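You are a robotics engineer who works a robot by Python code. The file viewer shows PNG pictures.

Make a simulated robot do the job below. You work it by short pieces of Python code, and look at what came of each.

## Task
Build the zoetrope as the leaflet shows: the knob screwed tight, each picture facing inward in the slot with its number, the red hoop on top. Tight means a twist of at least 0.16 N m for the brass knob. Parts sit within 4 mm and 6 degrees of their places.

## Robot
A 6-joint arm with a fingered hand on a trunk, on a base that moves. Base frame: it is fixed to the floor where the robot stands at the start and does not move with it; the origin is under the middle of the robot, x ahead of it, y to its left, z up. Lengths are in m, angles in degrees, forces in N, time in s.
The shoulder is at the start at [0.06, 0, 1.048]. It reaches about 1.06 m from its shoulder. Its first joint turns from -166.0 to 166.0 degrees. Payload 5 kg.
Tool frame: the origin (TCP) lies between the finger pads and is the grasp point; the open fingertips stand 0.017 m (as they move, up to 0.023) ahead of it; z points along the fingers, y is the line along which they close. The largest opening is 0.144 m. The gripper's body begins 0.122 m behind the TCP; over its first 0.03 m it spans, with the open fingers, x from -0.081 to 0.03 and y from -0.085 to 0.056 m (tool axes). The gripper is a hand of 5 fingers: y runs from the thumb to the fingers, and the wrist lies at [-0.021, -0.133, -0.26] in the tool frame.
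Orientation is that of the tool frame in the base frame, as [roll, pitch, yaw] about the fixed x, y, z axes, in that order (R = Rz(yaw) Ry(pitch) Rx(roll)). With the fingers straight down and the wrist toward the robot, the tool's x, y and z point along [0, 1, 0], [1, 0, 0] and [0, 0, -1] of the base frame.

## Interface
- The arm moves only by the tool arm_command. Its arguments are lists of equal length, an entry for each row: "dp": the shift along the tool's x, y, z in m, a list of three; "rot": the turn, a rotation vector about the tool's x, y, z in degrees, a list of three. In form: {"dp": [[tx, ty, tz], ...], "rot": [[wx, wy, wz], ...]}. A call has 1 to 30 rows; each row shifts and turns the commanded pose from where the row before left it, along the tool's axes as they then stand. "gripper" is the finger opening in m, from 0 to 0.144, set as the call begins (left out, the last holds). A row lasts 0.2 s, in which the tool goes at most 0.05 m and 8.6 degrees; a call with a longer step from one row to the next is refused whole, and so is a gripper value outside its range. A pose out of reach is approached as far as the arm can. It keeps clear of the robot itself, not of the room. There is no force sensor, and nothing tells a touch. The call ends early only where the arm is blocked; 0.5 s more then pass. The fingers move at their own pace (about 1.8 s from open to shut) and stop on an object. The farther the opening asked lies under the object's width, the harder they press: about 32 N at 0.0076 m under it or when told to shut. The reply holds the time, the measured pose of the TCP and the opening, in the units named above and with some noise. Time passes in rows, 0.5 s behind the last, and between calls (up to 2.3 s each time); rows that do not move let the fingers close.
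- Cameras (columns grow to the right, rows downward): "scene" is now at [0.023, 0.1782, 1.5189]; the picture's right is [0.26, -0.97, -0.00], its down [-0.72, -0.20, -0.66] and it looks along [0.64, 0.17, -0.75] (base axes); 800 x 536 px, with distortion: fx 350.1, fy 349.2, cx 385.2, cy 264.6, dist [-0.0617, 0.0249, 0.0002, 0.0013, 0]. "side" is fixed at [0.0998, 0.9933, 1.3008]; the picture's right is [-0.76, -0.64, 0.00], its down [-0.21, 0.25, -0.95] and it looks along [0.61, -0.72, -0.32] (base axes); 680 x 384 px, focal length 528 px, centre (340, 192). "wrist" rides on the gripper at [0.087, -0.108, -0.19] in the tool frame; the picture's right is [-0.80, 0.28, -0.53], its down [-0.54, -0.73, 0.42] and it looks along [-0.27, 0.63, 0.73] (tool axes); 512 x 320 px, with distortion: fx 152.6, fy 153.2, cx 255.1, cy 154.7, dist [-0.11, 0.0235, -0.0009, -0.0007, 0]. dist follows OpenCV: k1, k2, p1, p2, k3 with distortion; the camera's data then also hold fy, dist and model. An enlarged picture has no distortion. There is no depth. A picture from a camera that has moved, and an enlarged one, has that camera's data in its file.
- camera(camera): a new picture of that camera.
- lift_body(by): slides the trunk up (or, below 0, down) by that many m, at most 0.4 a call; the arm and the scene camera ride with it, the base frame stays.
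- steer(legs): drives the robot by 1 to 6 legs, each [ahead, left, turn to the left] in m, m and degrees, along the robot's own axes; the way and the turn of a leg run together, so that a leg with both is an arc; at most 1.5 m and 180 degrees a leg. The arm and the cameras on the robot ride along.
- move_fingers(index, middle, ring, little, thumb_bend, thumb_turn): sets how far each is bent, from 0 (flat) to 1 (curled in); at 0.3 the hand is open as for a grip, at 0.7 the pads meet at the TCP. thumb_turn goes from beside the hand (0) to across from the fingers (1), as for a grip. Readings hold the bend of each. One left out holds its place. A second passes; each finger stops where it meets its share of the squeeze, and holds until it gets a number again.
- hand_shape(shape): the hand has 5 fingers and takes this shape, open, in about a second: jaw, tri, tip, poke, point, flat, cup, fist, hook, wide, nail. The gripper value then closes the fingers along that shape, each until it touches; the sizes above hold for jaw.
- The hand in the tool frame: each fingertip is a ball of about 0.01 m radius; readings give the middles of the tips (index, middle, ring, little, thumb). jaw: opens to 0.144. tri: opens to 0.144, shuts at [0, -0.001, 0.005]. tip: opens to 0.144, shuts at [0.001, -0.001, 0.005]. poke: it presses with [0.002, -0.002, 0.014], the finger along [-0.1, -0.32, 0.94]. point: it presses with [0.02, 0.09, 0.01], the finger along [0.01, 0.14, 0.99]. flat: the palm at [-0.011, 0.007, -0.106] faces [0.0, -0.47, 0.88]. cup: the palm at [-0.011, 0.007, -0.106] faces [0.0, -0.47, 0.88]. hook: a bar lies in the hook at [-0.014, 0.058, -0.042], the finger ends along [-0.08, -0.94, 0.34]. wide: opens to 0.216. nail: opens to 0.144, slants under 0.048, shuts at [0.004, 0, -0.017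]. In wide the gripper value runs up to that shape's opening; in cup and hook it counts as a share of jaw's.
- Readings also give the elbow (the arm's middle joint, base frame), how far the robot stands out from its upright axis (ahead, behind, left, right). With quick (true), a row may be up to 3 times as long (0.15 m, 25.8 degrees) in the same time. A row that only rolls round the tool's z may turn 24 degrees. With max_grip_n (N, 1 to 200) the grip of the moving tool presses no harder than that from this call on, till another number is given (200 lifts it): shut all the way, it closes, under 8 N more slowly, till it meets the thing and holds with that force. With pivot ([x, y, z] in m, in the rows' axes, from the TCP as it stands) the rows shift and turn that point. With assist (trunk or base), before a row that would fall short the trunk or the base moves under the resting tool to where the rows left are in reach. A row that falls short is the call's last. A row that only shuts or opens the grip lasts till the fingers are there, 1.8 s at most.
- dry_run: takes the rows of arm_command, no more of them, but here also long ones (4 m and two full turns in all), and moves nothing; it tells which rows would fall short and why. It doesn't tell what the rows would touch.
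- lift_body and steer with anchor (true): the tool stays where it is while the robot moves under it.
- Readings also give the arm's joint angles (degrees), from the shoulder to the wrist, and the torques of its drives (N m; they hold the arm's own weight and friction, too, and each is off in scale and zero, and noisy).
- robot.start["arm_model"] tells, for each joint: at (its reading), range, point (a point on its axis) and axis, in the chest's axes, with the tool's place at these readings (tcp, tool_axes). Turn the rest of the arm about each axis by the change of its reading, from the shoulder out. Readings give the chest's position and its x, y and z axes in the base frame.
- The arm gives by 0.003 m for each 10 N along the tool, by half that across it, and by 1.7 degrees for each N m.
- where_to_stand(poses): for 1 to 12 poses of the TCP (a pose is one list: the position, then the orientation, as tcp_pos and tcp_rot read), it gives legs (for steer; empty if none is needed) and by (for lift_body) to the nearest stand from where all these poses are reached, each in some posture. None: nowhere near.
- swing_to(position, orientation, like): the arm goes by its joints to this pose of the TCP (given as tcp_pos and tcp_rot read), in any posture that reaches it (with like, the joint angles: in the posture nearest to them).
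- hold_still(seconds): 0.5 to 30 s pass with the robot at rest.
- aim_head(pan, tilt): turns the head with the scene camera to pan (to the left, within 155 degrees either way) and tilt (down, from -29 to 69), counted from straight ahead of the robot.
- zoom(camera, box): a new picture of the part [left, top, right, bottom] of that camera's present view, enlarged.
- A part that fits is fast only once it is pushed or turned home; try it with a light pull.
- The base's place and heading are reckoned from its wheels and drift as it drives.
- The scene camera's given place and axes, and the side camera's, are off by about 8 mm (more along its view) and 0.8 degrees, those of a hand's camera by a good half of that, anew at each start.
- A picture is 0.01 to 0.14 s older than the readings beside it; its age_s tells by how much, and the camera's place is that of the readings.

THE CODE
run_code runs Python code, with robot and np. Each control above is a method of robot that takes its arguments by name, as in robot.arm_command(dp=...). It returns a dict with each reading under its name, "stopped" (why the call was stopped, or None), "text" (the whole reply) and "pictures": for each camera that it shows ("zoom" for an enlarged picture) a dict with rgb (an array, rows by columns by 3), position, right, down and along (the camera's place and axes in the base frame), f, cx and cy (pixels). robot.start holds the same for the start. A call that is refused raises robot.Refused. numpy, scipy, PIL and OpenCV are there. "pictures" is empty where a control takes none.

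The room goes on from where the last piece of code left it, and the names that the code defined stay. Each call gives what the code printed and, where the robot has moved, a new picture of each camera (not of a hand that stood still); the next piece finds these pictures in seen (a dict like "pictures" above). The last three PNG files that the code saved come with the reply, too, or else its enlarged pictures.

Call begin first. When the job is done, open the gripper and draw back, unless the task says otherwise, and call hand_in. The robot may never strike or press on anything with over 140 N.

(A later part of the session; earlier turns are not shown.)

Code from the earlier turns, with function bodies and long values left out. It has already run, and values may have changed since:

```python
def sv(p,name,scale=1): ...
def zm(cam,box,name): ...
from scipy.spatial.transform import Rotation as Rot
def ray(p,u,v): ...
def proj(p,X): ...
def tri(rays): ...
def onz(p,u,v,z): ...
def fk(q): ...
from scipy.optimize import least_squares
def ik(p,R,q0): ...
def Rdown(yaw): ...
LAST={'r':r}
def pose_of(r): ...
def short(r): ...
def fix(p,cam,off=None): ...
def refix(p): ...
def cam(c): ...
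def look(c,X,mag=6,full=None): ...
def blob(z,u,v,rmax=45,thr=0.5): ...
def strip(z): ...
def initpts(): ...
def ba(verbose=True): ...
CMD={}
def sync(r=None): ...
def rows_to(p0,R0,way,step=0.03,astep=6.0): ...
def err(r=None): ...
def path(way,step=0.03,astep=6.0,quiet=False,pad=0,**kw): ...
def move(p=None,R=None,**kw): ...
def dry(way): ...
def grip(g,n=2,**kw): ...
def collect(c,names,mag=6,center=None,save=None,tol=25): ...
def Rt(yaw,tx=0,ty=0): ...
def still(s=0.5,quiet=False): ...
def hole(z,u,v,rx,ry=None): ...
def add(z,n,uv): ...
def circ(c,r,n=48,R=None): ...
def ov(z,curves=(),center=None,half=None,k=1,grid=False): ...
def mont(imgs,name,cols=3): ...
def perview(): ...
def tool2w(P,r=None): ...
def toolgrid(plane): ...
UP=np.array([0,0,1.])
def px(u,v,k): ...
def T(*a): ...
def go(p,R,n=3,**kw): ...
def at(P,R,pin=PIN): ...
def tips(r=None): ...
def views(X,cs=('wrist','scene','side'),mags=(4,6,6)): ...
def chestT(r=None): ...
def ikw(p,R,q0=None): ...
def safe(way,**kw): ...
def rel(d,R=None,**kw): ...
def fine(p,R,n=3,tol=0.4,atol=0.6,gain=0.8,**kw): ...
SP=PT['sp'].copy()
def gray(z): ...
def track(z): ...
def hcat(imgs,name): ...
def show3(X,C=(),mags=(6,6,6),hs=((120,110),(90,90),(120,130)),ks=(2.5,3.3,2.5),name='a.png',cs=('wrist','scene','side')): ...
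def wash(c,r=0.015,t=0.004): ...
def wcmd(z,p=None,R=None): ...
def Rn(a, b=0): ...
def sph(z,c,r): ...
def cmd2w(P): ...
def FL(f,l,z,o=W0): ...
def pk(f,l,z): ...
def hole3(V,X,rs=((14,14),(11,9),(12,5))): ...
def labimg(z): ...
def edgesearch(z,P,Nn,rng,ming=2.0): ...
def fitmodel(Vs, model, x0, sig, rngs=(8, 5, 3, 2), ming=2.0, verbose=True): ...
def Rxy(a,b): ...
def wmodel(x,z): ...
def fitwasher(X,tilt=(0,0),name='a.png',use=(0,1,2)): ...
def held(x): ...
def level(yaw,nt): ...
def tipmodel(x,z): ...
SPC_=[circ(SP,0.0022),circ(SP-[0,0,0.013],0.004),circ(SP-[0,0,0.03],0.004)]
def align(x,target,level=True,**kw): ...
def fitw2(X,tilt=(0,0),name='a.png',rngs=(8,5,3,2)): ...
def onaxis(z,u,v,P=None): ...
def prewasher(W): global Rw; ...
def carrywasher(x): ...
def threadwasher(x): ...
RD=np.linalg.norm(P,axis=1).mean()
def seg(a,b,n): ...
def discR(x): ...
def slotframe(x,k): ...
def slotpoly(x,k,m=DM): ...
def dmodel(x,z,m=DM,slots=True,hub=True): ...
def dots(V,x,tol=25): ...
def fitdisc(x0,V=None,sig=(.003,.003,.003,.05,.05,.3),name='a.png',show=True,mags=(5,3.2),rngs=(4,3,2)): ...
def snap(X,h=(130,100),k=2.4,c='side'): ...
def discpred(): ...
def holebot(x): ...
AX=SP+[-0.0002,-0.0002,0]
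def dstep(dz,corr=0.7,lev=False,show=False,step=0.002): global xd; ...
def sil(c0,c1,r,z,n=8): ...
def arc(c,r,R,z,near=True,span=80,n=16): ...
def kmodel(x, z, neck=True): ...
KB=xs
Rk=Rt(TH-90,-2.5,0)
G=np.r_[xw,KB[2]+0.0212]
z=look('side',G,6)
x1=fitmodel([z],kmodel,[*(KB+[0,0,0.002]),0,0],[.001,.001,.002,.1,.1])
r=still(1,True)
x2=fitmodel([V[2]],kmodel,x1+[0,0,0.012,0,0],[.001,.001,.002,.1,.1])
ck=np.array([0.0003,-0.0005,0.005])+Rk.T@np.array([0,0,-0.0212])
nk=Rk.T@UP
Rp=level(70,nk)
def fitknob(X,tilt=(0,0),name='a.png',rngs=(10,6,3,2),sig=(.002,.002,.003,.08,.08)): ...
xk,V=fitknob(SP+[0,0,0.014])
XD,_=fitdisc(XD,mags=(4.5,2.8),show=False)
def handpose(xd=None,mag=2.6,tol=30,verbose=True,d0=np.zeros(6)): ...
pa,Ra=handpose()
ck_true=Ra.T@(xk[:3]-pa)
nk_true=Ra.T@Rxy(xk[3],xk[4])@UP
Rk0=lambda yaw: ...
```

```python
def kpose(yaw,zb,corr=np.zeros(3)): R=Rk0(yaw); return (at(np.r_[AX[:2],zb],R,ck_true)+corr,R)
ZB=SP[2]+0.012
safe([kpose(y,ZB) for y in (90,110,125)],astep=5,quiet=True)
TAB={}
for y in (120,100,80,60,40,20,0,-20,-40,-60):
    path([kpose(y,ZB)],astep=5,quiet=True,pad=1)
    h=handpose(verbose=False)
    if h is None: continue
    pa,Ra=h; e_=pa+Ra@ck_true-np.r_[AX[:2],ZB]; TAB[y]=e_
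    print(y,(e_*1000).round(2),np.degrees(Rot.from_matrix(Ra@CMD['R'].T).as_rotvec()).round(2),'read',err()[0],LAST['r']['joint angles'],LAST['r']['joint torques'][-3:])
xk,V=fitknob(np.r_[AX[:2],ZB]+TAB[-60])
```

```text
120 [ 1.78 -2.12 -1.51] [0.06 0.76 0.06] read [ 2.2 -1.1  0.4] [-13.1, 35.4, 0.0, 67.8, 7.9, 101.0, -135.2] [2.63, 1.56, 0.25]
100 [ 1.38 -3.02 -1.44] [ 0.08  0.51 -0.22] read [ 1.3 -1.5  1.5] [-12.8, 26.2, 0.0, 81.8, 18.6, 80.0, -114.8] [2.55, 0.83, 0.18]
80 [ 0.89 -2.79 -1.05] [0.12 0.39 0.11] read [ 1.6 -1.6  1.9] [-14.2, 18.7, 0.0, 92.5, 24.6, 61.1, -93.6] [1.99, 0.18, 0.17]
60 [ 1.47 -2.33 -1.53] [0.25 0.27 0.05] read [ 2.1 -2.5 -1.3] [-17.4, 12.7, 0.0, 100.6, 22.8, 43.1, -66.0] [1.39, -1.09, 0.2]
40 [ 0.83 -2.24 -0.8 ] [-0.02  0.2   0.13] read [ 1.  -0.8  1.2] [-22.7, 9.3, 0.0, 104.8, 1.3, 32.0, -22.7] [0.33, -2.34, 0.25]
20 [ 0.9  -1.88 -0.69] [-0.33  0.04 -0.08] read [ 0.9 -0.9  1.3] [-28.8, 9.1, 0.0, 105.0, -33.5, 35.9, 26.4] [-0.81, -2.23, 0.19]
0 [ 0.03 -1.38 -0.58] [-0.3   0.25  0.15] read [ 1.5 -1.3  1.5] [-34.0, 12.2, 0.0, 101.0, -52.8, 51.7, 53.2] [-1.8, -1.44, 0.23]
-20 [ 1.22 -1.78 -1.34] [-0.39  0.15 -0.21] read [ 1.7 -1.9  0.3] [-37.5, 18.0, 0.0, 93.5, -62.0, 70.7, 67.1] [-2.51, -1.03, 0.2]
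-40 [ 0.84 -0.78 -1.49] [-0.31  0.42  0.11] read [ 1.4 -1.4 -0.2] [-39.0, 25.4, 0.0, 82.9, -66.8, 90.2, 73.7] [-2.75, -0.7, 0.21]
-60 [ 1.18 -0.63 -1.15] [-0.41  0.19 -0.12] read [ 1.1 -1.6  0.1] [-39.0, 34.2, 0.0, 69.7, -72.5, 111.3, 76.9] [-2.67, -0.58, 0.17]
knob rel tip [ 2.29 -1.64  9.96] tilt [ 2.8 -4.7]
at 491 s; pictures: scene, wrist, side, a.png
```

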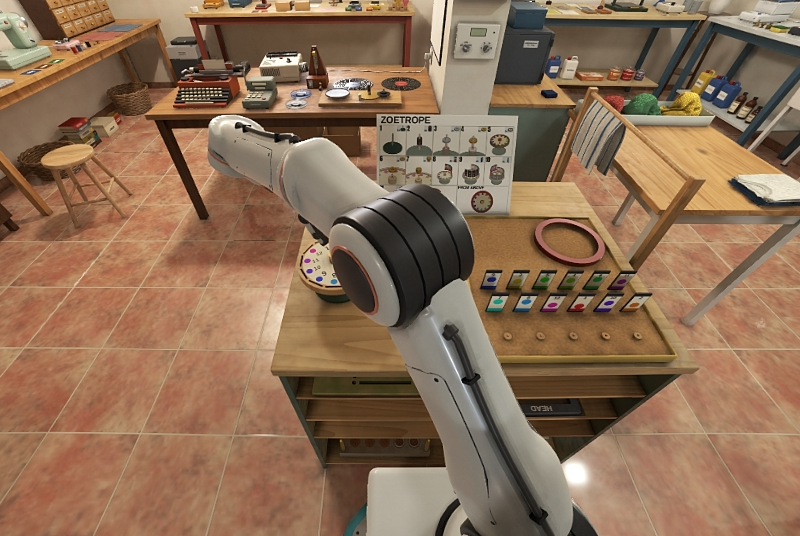

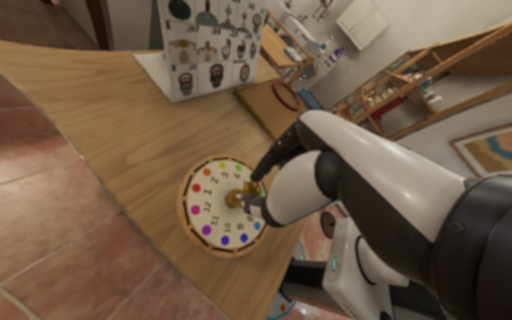

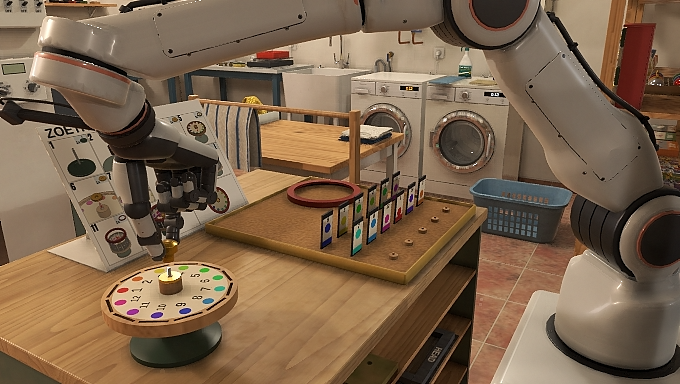

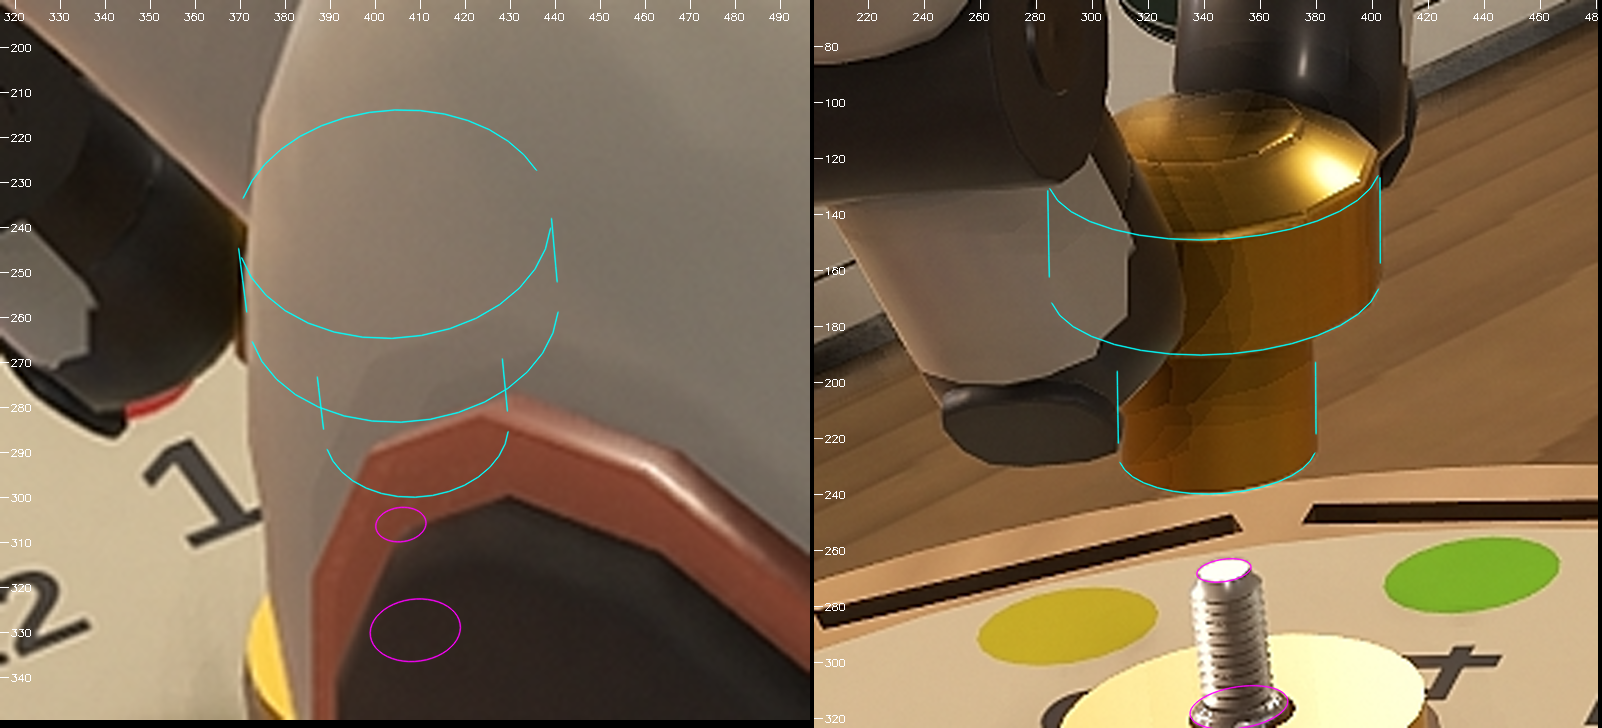

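```python
safe([kpose(y,ZB) for y in range(-40,126,15)],astep=8,quiet=True,pad=1)
safe([kpose(y,ZB) for y in (115,110)],astep=5,quiet=True,pad=2)
x,V=fitknob(np.r_[AX[:2],ZB]+TAB[100],name='a.png')
print(held(x), LAST['r']['finger_gap'], LAST['r']['joint torques'])
```

```text
knob rel tip [ 1.74 -4.99 10.33] tilt [-0.9  1.4]
(array([-0.00094454, -0.00590183,  0.03026418]), array([-0.03817815,  0.04114145, -0.99842366])) 0.0239 [0.21, -31.35, 1.38, -13.38, 2.62, 1.18, 0.19]
at 498 s; pictures: scene, wrist, side, a.png
```

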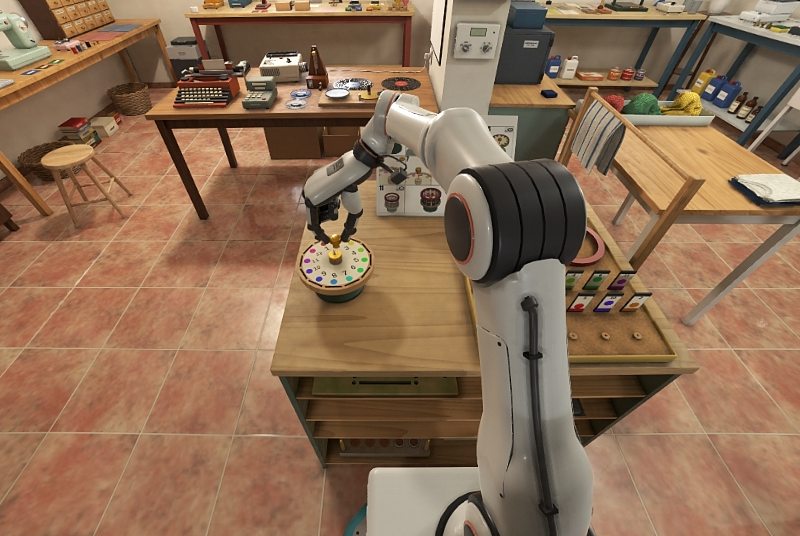

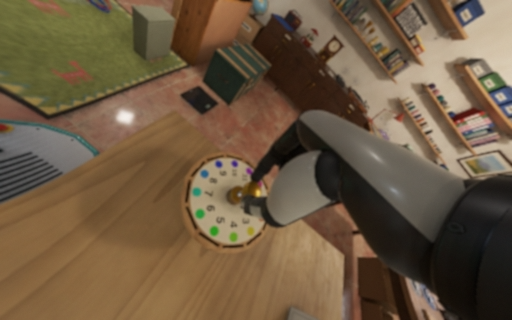

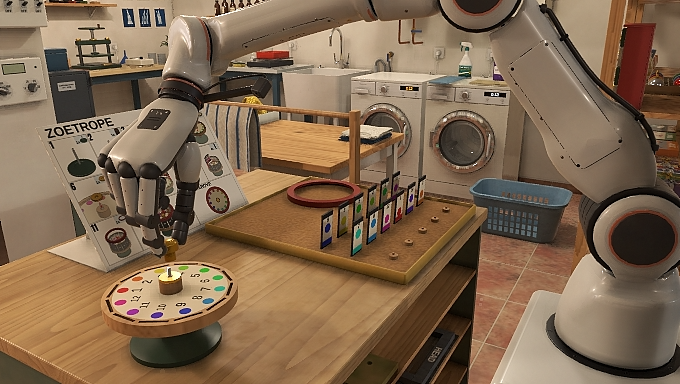

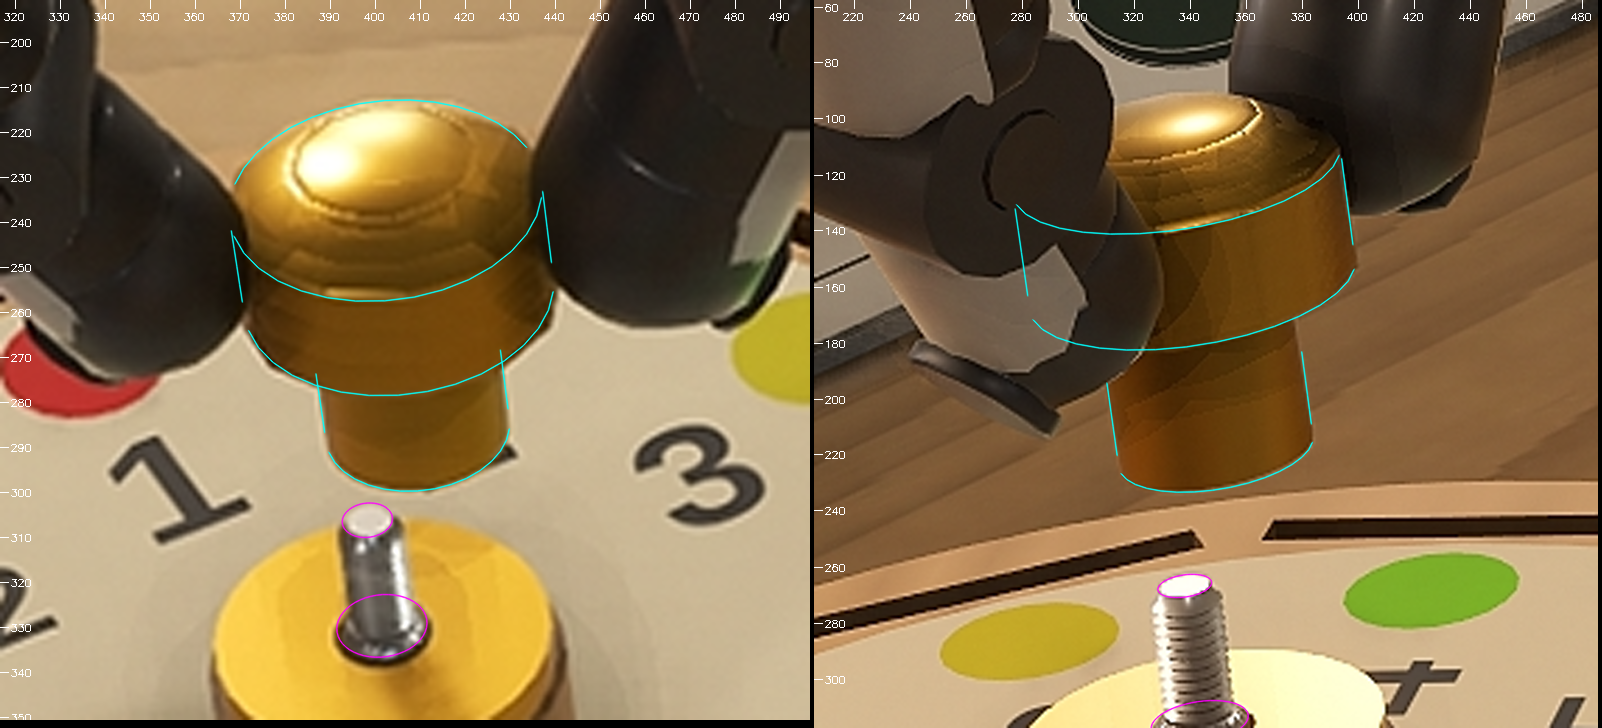

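```python
def ft():
    r=LAST['r']; f=np.array(r['fingertips']); return 'mid',((f[0]+f[4])/2*1000).round(1),'gap',r['finger_gap'],'tq',r['joint torques']
print(*ft(),*err())
for i in range(3):
    still(1,True); print(*ft(),*err())
align(x,np.r_[AX[:2],SP[2]+0.004])
still(0.5,True)
x,V=fitknob(np.r_[AX[:2],SP[2]+0.004],name='a.png')
print(held(x),*ft(),*err())
```

```text
mid [ 1.2 -2.   4.4] gap 0.0239 tq [0.21, -31.35, 1.38, -13.38, 2.62, 1.18, 0.19] [ 1.1 -3.  -0. ] [-0.49  0.11 -0.09]
mid [ 0.6 -0.4  4.9] gap 0.0239 tq [0.23, -30.63, 1.53, -13.76, 2.5, 1.27, 0.23] [ 1.  -3.   0.1] [-0.36  0.05  0.01]
mid [ 0.6 -0.4  4.9] gap 0.0239 tq [0.4, -30.84, 1.53, -13.74, 2.52, 1.23, 0.24] [ 1.1 -3.   0.1] [-0.36  0.05  0.01]
mid [ 0.6 -0.4  4.9] gap 0.0246 tq [0.27, -30.73, 1.51, -13.47, 2.52, 1.27, 0.22] [ 1.  -3.   0.1] [-0.36  0.05  0.01]
knob rel tip [-0.61  0.48  3.98] tilt [-1.   0.5]
(array([-0.00053994, -0.00524167,  0.03029866]), array([-0.05183967,  0.05507782, -0.99713544])) mid [ 0.7 -1.7  4.8] gap 0.024 tq [0.3, -30.89, 1.31, -13.3, 2.53, 1.22, 0.21] [ 1.6 -2.1  0.3] [-0.44  0.46 -0.09]
at 502 s; pictures: scene, wrist, side, a.png
```

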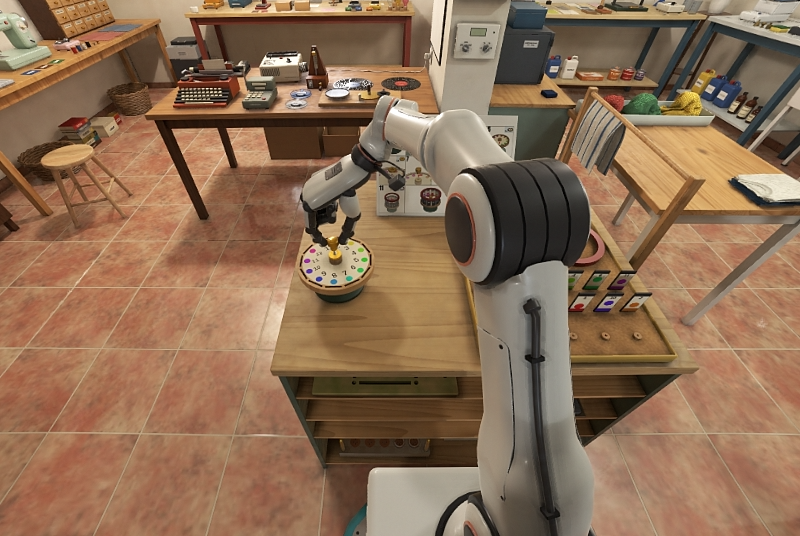

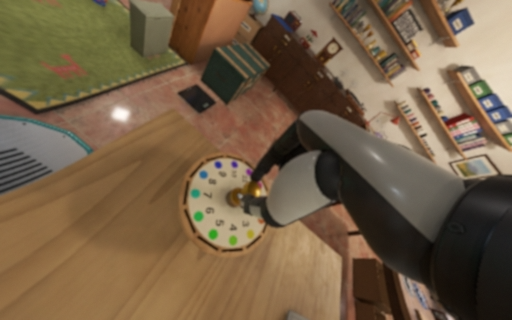

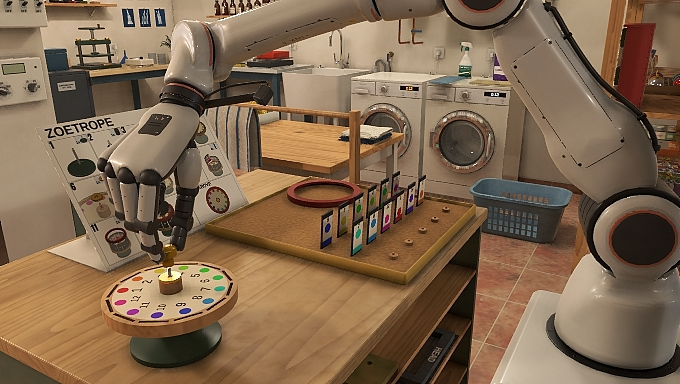

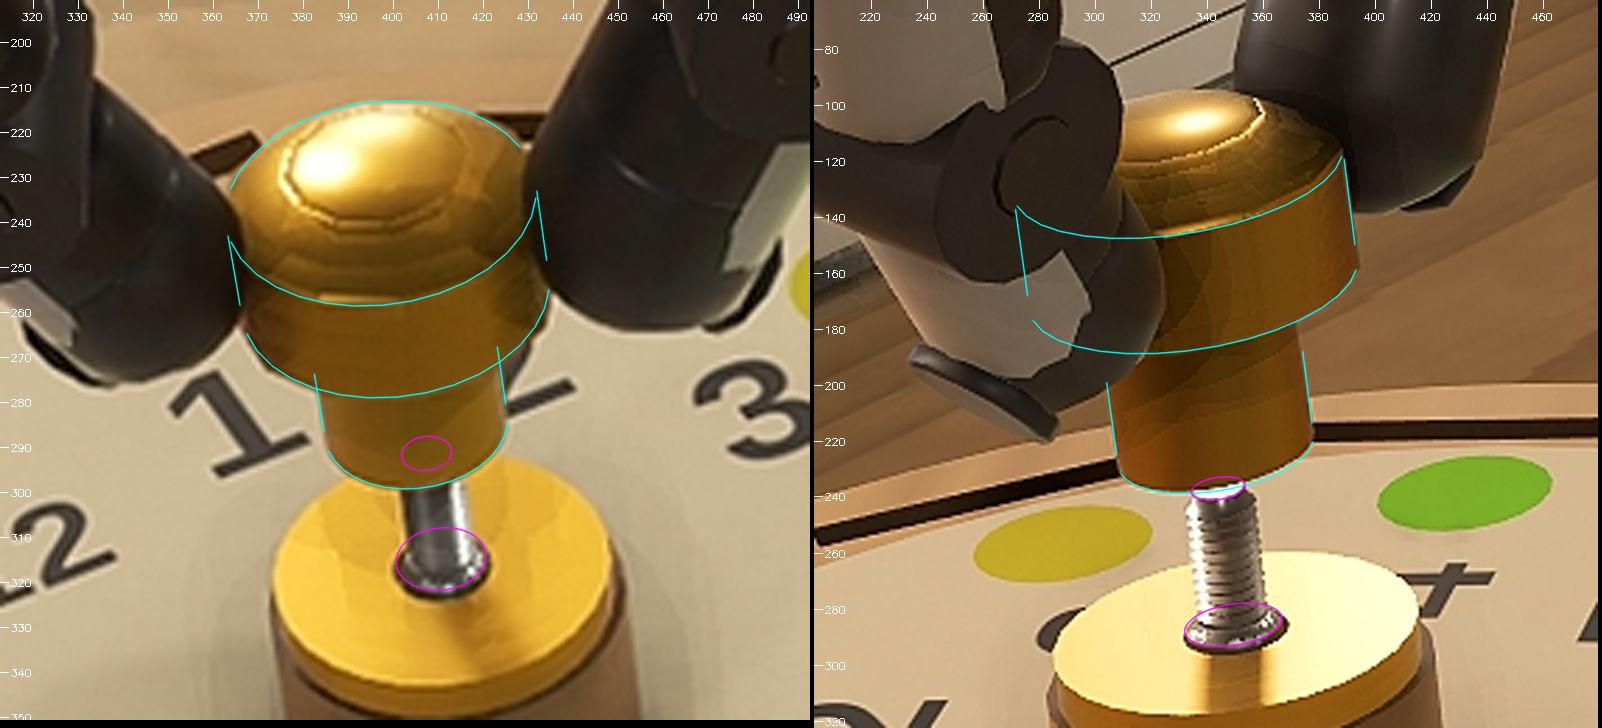

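```python
def tq(n=2):
    L=[]
    for i in range(n): L.append(still(0.5,True)['joint torques'])
    return np.mean(L,0).round(2)
rel([0.0005,-0.0004,-0.002],step=0.001,pad=1)
print(tq(),*err())
for i in range(5):
    rel([0,0,-0.001],step=0.001)
    t=tq(); print(i,t,*err())
x,V=fitknob(np.r_[AX[:2],SP[2]-0.002],name='a.png')
print(held(x),*ft(),*err())
```

```text
[  0.46 -30.6    1.52 -13.54   2.51   1.25   0.22] [ 0.9 -2.4  0.3] [-0.44  0.46 -0.09]
0 [  0.32 -30.81   1.43 -13.76   2.51   1.21   0.23] [ 0.8 -0.2 -0.7] [-0.44  0.46 -0.09]
1 [  0.3  -30.67   1.46 -13.52   2.53   1.23   0.21] [ 1.2 -2.4 -0.4] [-0.44  0.46 -0.09]
2 [  0.3  -30.75   1.39 -13.54   2.51   1.27   0.24] [ 1.1 -0.8 -0.8] [-0.32  0.4  -0.09]
3 [  0.4  -30.82   1.36 -13.48   2.5    1.23   0.24] [ 0.9 -1.2 -0.5] [-0.32  0.4  -0.09]
4 [  0.22 -30.9    1.52 -13.6    2.52   1.24   0.25] [ 0.8 -2.  -1.3] [-0.32  0.4  -0.09]
knob rel tip [ 0.16  0.37 -3.8 ] tilt [-0.7  0.2]
(array([-0.00085717, -0.00509667,  0.0310984 ]), array([-0.04597056,  0.05082802, -0.99764885])) mid [ 0.7 -1.7  4.8] gap 0.024 tq [0.24, -30.75, 1.45, -13.56, 2.53, 1.23, 0.22] [ 0.8 -2.  -1.3] [-0.32  0.4  -0.09]
at 512 s; pictures: scene, wrist, side, a.png
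```

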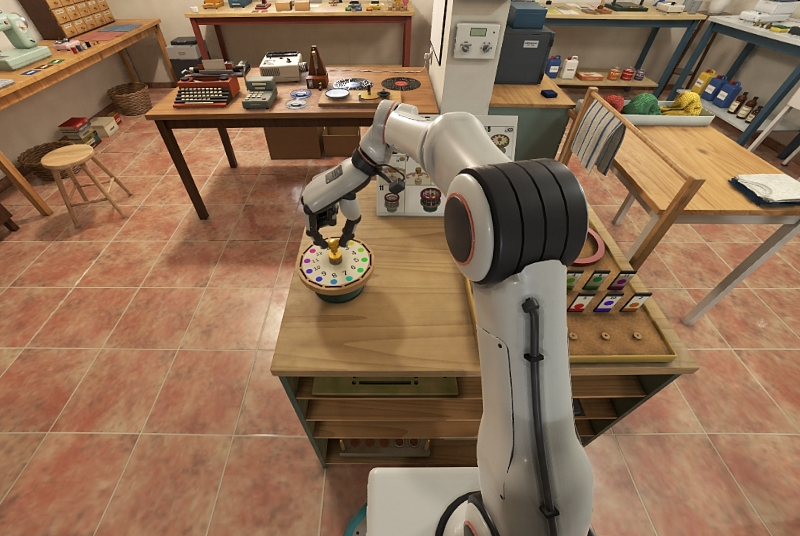

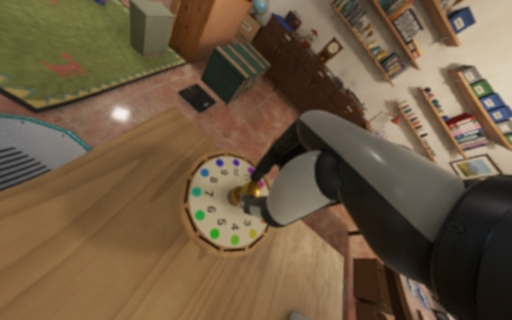

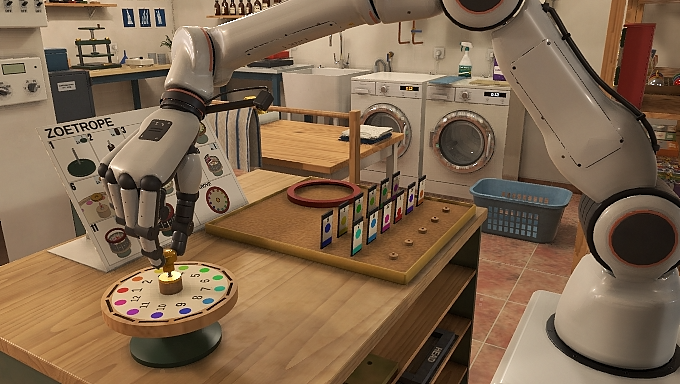

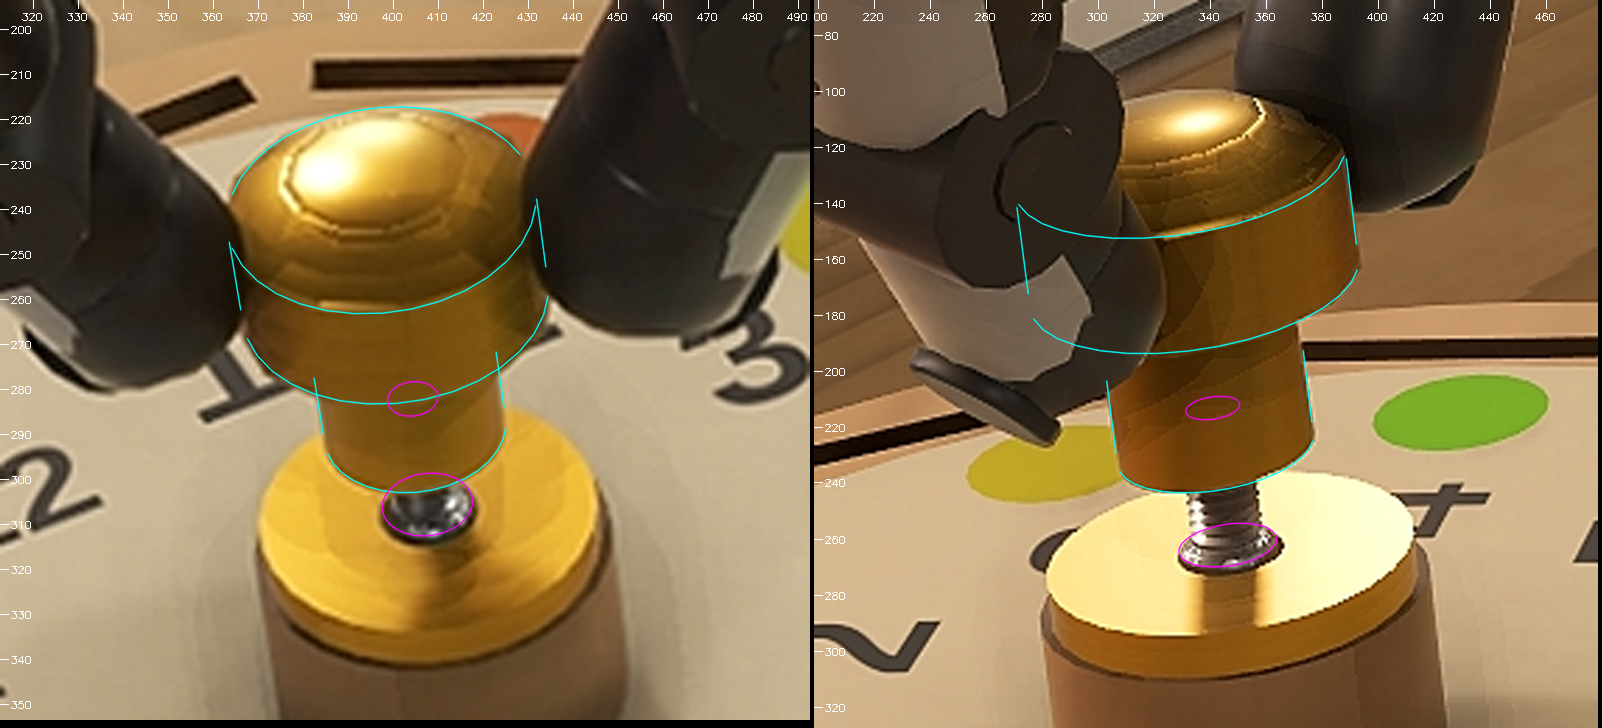

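```python
t0=tq(3)
for i in range(6):
    rel([0,0,-0.001],step=0.001)
    t=tq(); x,V=fitknob(x[:3]-[0,0,0.0007],x[3:],name='a.png',rngs=(6,3,2))
    print(i,(t-t0).round(2),(held(x)[0]*1000).round(1))
    if t[1]-t0[1]>0.9 and t[3]-t0[3]>0.4: break
```

```text
knob rel tip [ 0.12  0.38 -4.25] tilt [-0.9  0.2]
0 [ 0.12  0.13  0.02  0.28 -0.01 -0.01  0.04] [-0.8 -5.1 30.5]
knob rel tip [ 0.23  0.45 -5.1 ] tilt [-0.8  0.2]
1 [ 0.2   0.09 -0.15 -0.13 -0.01 -0.03  0.03] [-1.  -5.  30.4]
knob rel tip [-0.    0.39 -6.68] tilt [0.2 2.2]
2 [-0.07 -0.07 -0.18 -0.11  0.03  0.03  0.02] [-0.7 -5.  31. ]
knob rel tip [ 0.46  0.17 -8.09] tilt [ 1.6 -0.4]
3 [ 0.02 -0.51 -0.04 -0.97  0.37 -0.44 -0.09] [-1.1 -5.4 31.4]
knob rel tip [ 0.45  0.16 -7.87] tilt [ 0.6 -2.2]
4 [ 0.06  0.37 -0.22 -0.2   0.01 -0.35 -0.05] [-1.1 -5.4 30.2]
knob rel tip [ 0.46  0.17 -7.84] tilt [ 0.6 -2.3]
5 [ 0.05  2.09 -0.22  0.79 -0.45 -0.52 -0.05] [-1.1 -5.3 29.1]
at 521 s; pictures: scene, wrist, side, a.png
```

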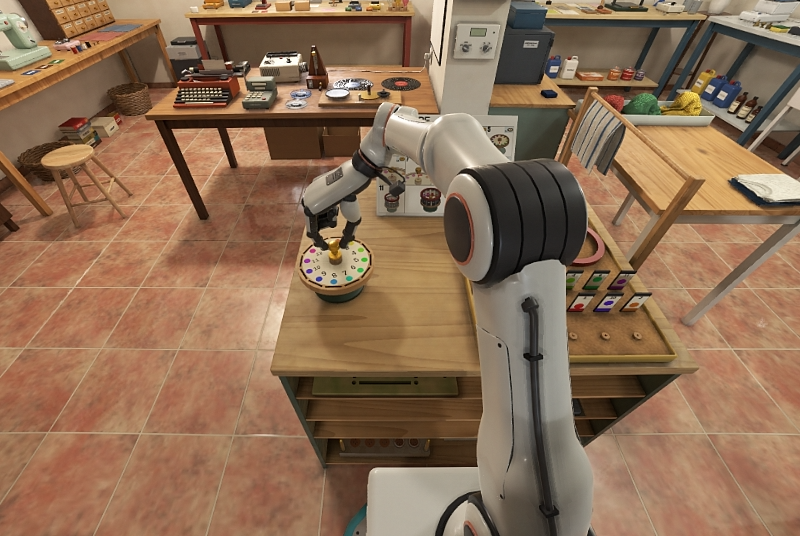

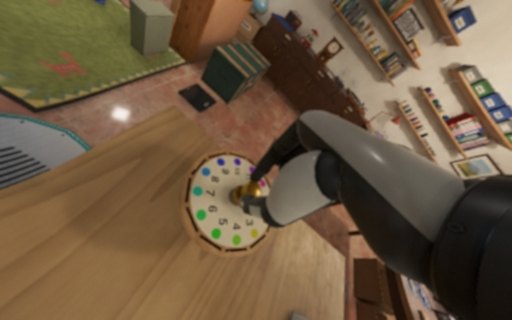

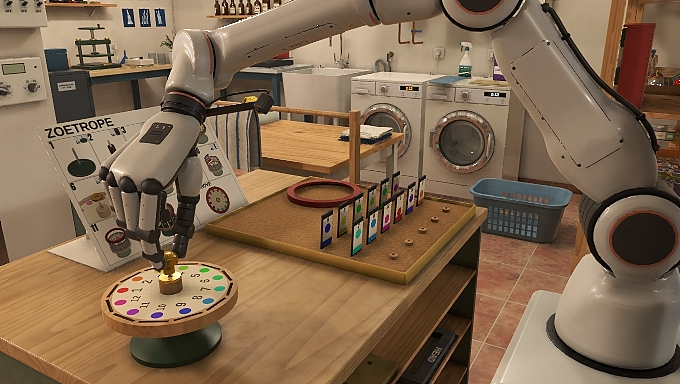

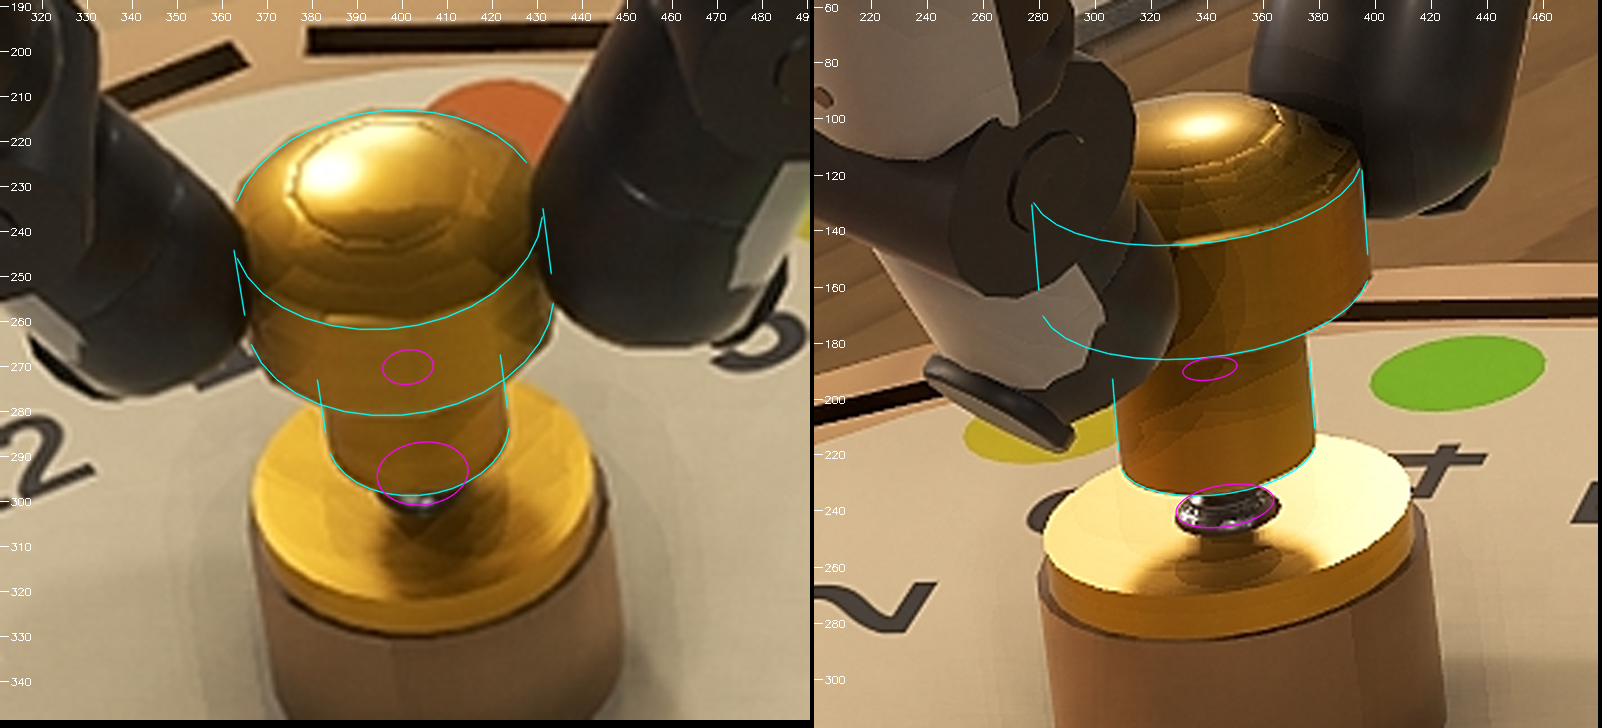

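```python
ys=np.array(sorted(TAB)); TT=np.array([TAB[y] for y in ys])
def tab(y):
    # smoothed offset table
    A=np.stack([np.ones(len(ys)),np.cos(np.radians(ys)),np.sin(np.radians(ys))],1); c=np.linalg.lstsq(A,TT,rcond=None)[0]
    return np.array([1,np.cos(np.radians(y)),np.sin(np.radians(y))])@c
for y in ys: print(y,(TAB[y]*1000).round(1),(tab(y)*1000).round(1))
J5=dict(zip(range(120,-61,-20),[2.63,2.55,1.99,1.39,0.33,-0.81,-1.8,-2.51,-2.75,-2.67]))
J6=dict(zip(range(120,-61,-20),[1.56,0.83,0.18,-1.09,-2.34,-2.23,-1.44,-1.03,-0.7,-0.58]))
def base56(y): return np.array([np.interp(y,ys,[J5[k] for k in ys]),np.interp(y,ys,[J6[k] for k in ys])])
def yaw_now(): return np.degrees(np.arctan2(CMD['R'][1,1],CMD['R'][0,1]))
KC=np.r_[x[:2],0]   # knob axis as measured
def turn(a,dz=0,**kw):
    y=yaw_now(); n=int(np.ceil(abs(a)/5)); way=[]
    for i in range(1,n+1):
        d=a*i/n; Rz=Rot.from_euler('z',d,degrees=True).as_matrix()
        p=CMD['p']+tab(y); p=KC+Rz@(p-KC); p=p-tab(y+d)+[0,0,dz*i/n]
        way.append((p,Rz@CMD['R']))
    return path(way,astep=5.1,quiet=True,**kw)
rel([0,0,0.0005])
for i in range(4):
    turn(-10); t=tq(1); y=yaw_now()
    x,V=fitknob(x[:3],x[3:],name='a.png',rngs=(6,3,2))
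    print(round(y),t,(t[4:6]-base56(y)).round(2),(held(x)[0]*1000).round(1))
```

```text
-60 [ 1.2 -0.6 -1.1] [ 1.1 -0.7 -1.4]
-40 [ 0.8 -0.8 -1.5] [ 0.9 -0.9 -1.2]
-20 [ 1.2 -1.8 -1.3] [ 0.8 -1.3 -1. ]
0 [ 0.  -1.4 -0.6] [ 0.7 -1.6 -0.9]
20 [ 0.9 -1.9 -0.7] [ 0.7 -2.  -0.9]
40 [ 0.8 -2.2 -0.8] [ 0.8 -2.3 -0.9]
60 [ 1.5 -2.3 -1.5] [ 1.  -2.5 -1. ]
80 [ 0.9 -2.8 -1. ] [ 1.2 -2.6 -1.2]
100 [ 1.4 -3.  -1.4] [ 1.5 -2.6 -1.4]
120 [ 1.8 -2.1 -1.5] [ 1.7 -2.5 -1.6]
knob rel tip [ 0.57  0.1  -7.89] tilt [-0.2 -2.5]
100 [  1.   -28.37   1.52 -13.49   2.1    0.28   0.11] [-0.45 -0.55] [-1.6 -5.3 29.6]
knob rel tip [ 0.64  0.06 -7.94] tilt [ 0.1 -2.6]
90 [  1.4  -26.81   1.35 -13.29   1.57  -0.53   0.07] [-0.7  -1.04] [-2.  -5.1 29.6]
knob rel tip [ 0.51  0.06 -7.88] tilt [-0.9 -2. ]
80 [  1.53 -25.72   1.28 -13.79   1.31  -1.11  -0.03] [-0.68 -1.29] [-2.2 -4.9 29.4]
knob rel tip [ 0.57  0.03 -8.03] tilt [-0.8 -1.8]
70 [  1.33 -25.25   1.55 -13.95   1.18  -1.46   0.08] [-0.51 -1.01] [-2.6 -4.5 29.5]
at 527 s; pictures: scene, wrist, side, a.png
```

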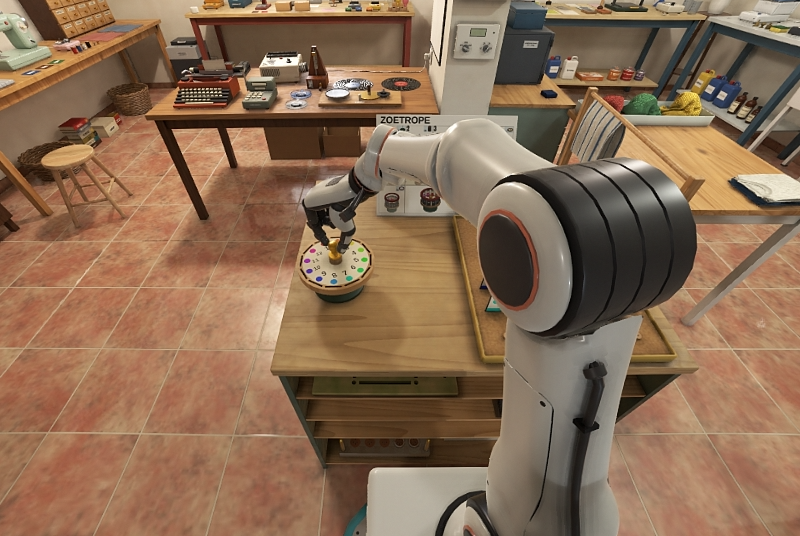

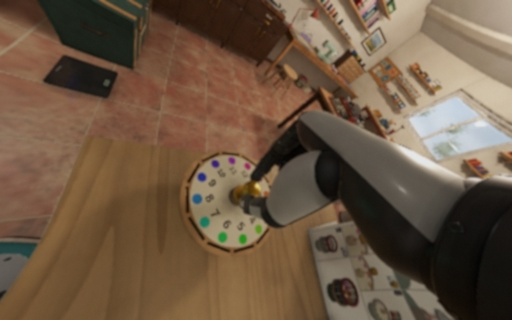

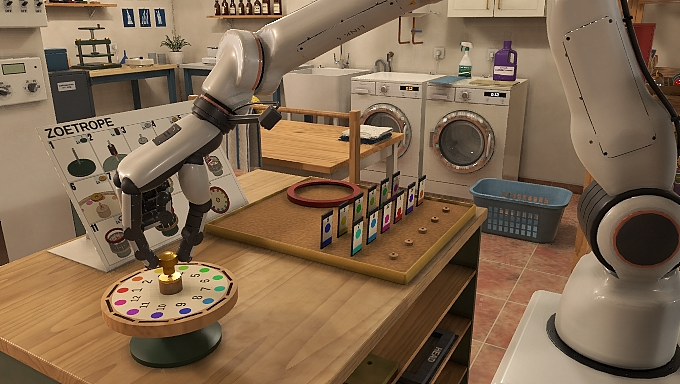

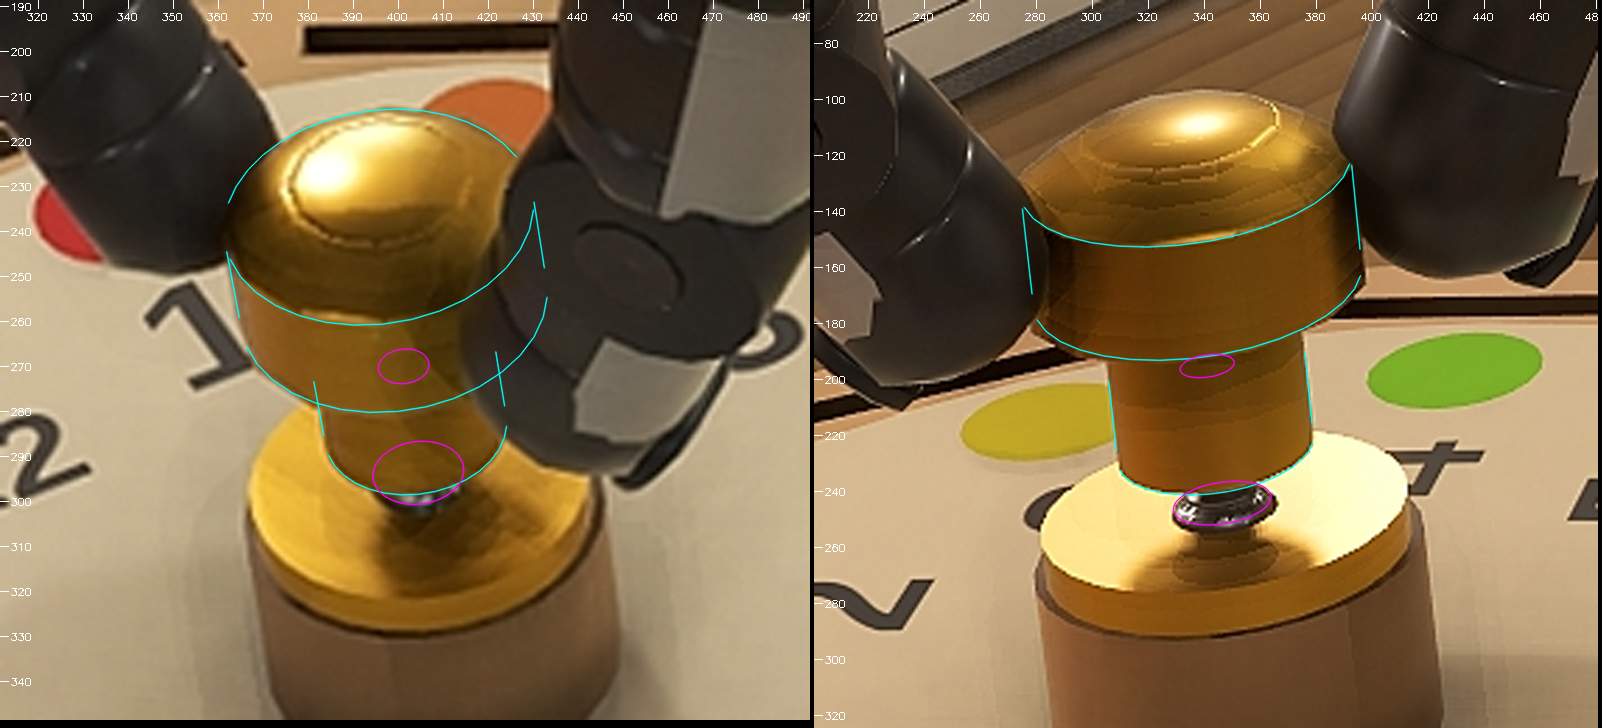

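```python
grip(0.042,n=4)
print(tq(2),base56(70))
x,V=fitknob(x[:3],x[3:],name='a.png',rngs=(6,3,2))
XK=x.copy()
hp=handpose()
print(robot.start['arm_model'] if 'arm_model' in robot.start else None)
```

```text
grip 0.0416 [-0.0001, 0.0315, 0.0061] [0.0003, -0.0329, 0.0035] [0.57, 0.93, 0.95, 0.96, 0.58, 1.0] err [ 1.6 -2.8 -0.7] [-0.21  0.17  0.01]
[  0.46 -25.98   1.6  -14.3    1.52  -0.5    0.22] [ 1.69  -0.455]
knob rel tip [ 0.52  0.07 -8.08] tilt [-0.3 -1.1]
hand-cmd mm [ 1.09 -3.67 -2.02] deg [-0.    0.27 -0.1 ] n 9 res 0.06 read [ 1.6 -2.8 -0.8] [-0.21  0.17  0.01]
{'at': [36.52, -14.47, 0.0, 107.11, 5.84, 68.92, -63.03], 'range': [[-164.0, 164.0], [-84.0, 118.0], [0.0, 0.0], [2.0, 147.0], [-164.0, 164.0], [-164.0, 164.0], [-172.0, 172.0]], 'point': [[0.0597, 0.0, -0.1714], [0.0597, 0.0, 0.0003], [0.0383, 0.0158, 0.103], [0.019, 0.03, 0.3525], [0.1258, -0.0491, 0.3856], [0.3498, -0.2149, 0.3729], [0.3919, -0.2149, 0.317]], 'axis': [[0.0003, 0.0, -1.0], [0.5951, 0.8037, 0.0002], [0.0, 0.0, 0.0], [0.5951, 0.8037, 0.0002], [0.8028, -0.5945, -0.0457], [0.9174, 0.3926, 0.0652], [0.602, 0.0, -0.7985]], 'slides': [False, False, False, False, False, False, False], 'tcp': [0.4832, -0.1936, 0.1127], 'tool_axes': [[0.0002, 1.0, 0.0001], [1.0, -0.0002, 0.0002], [0.0002, 0.0001, -1.0]]}
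at 530 s; pictures: scene, wrist, side, a.png
```

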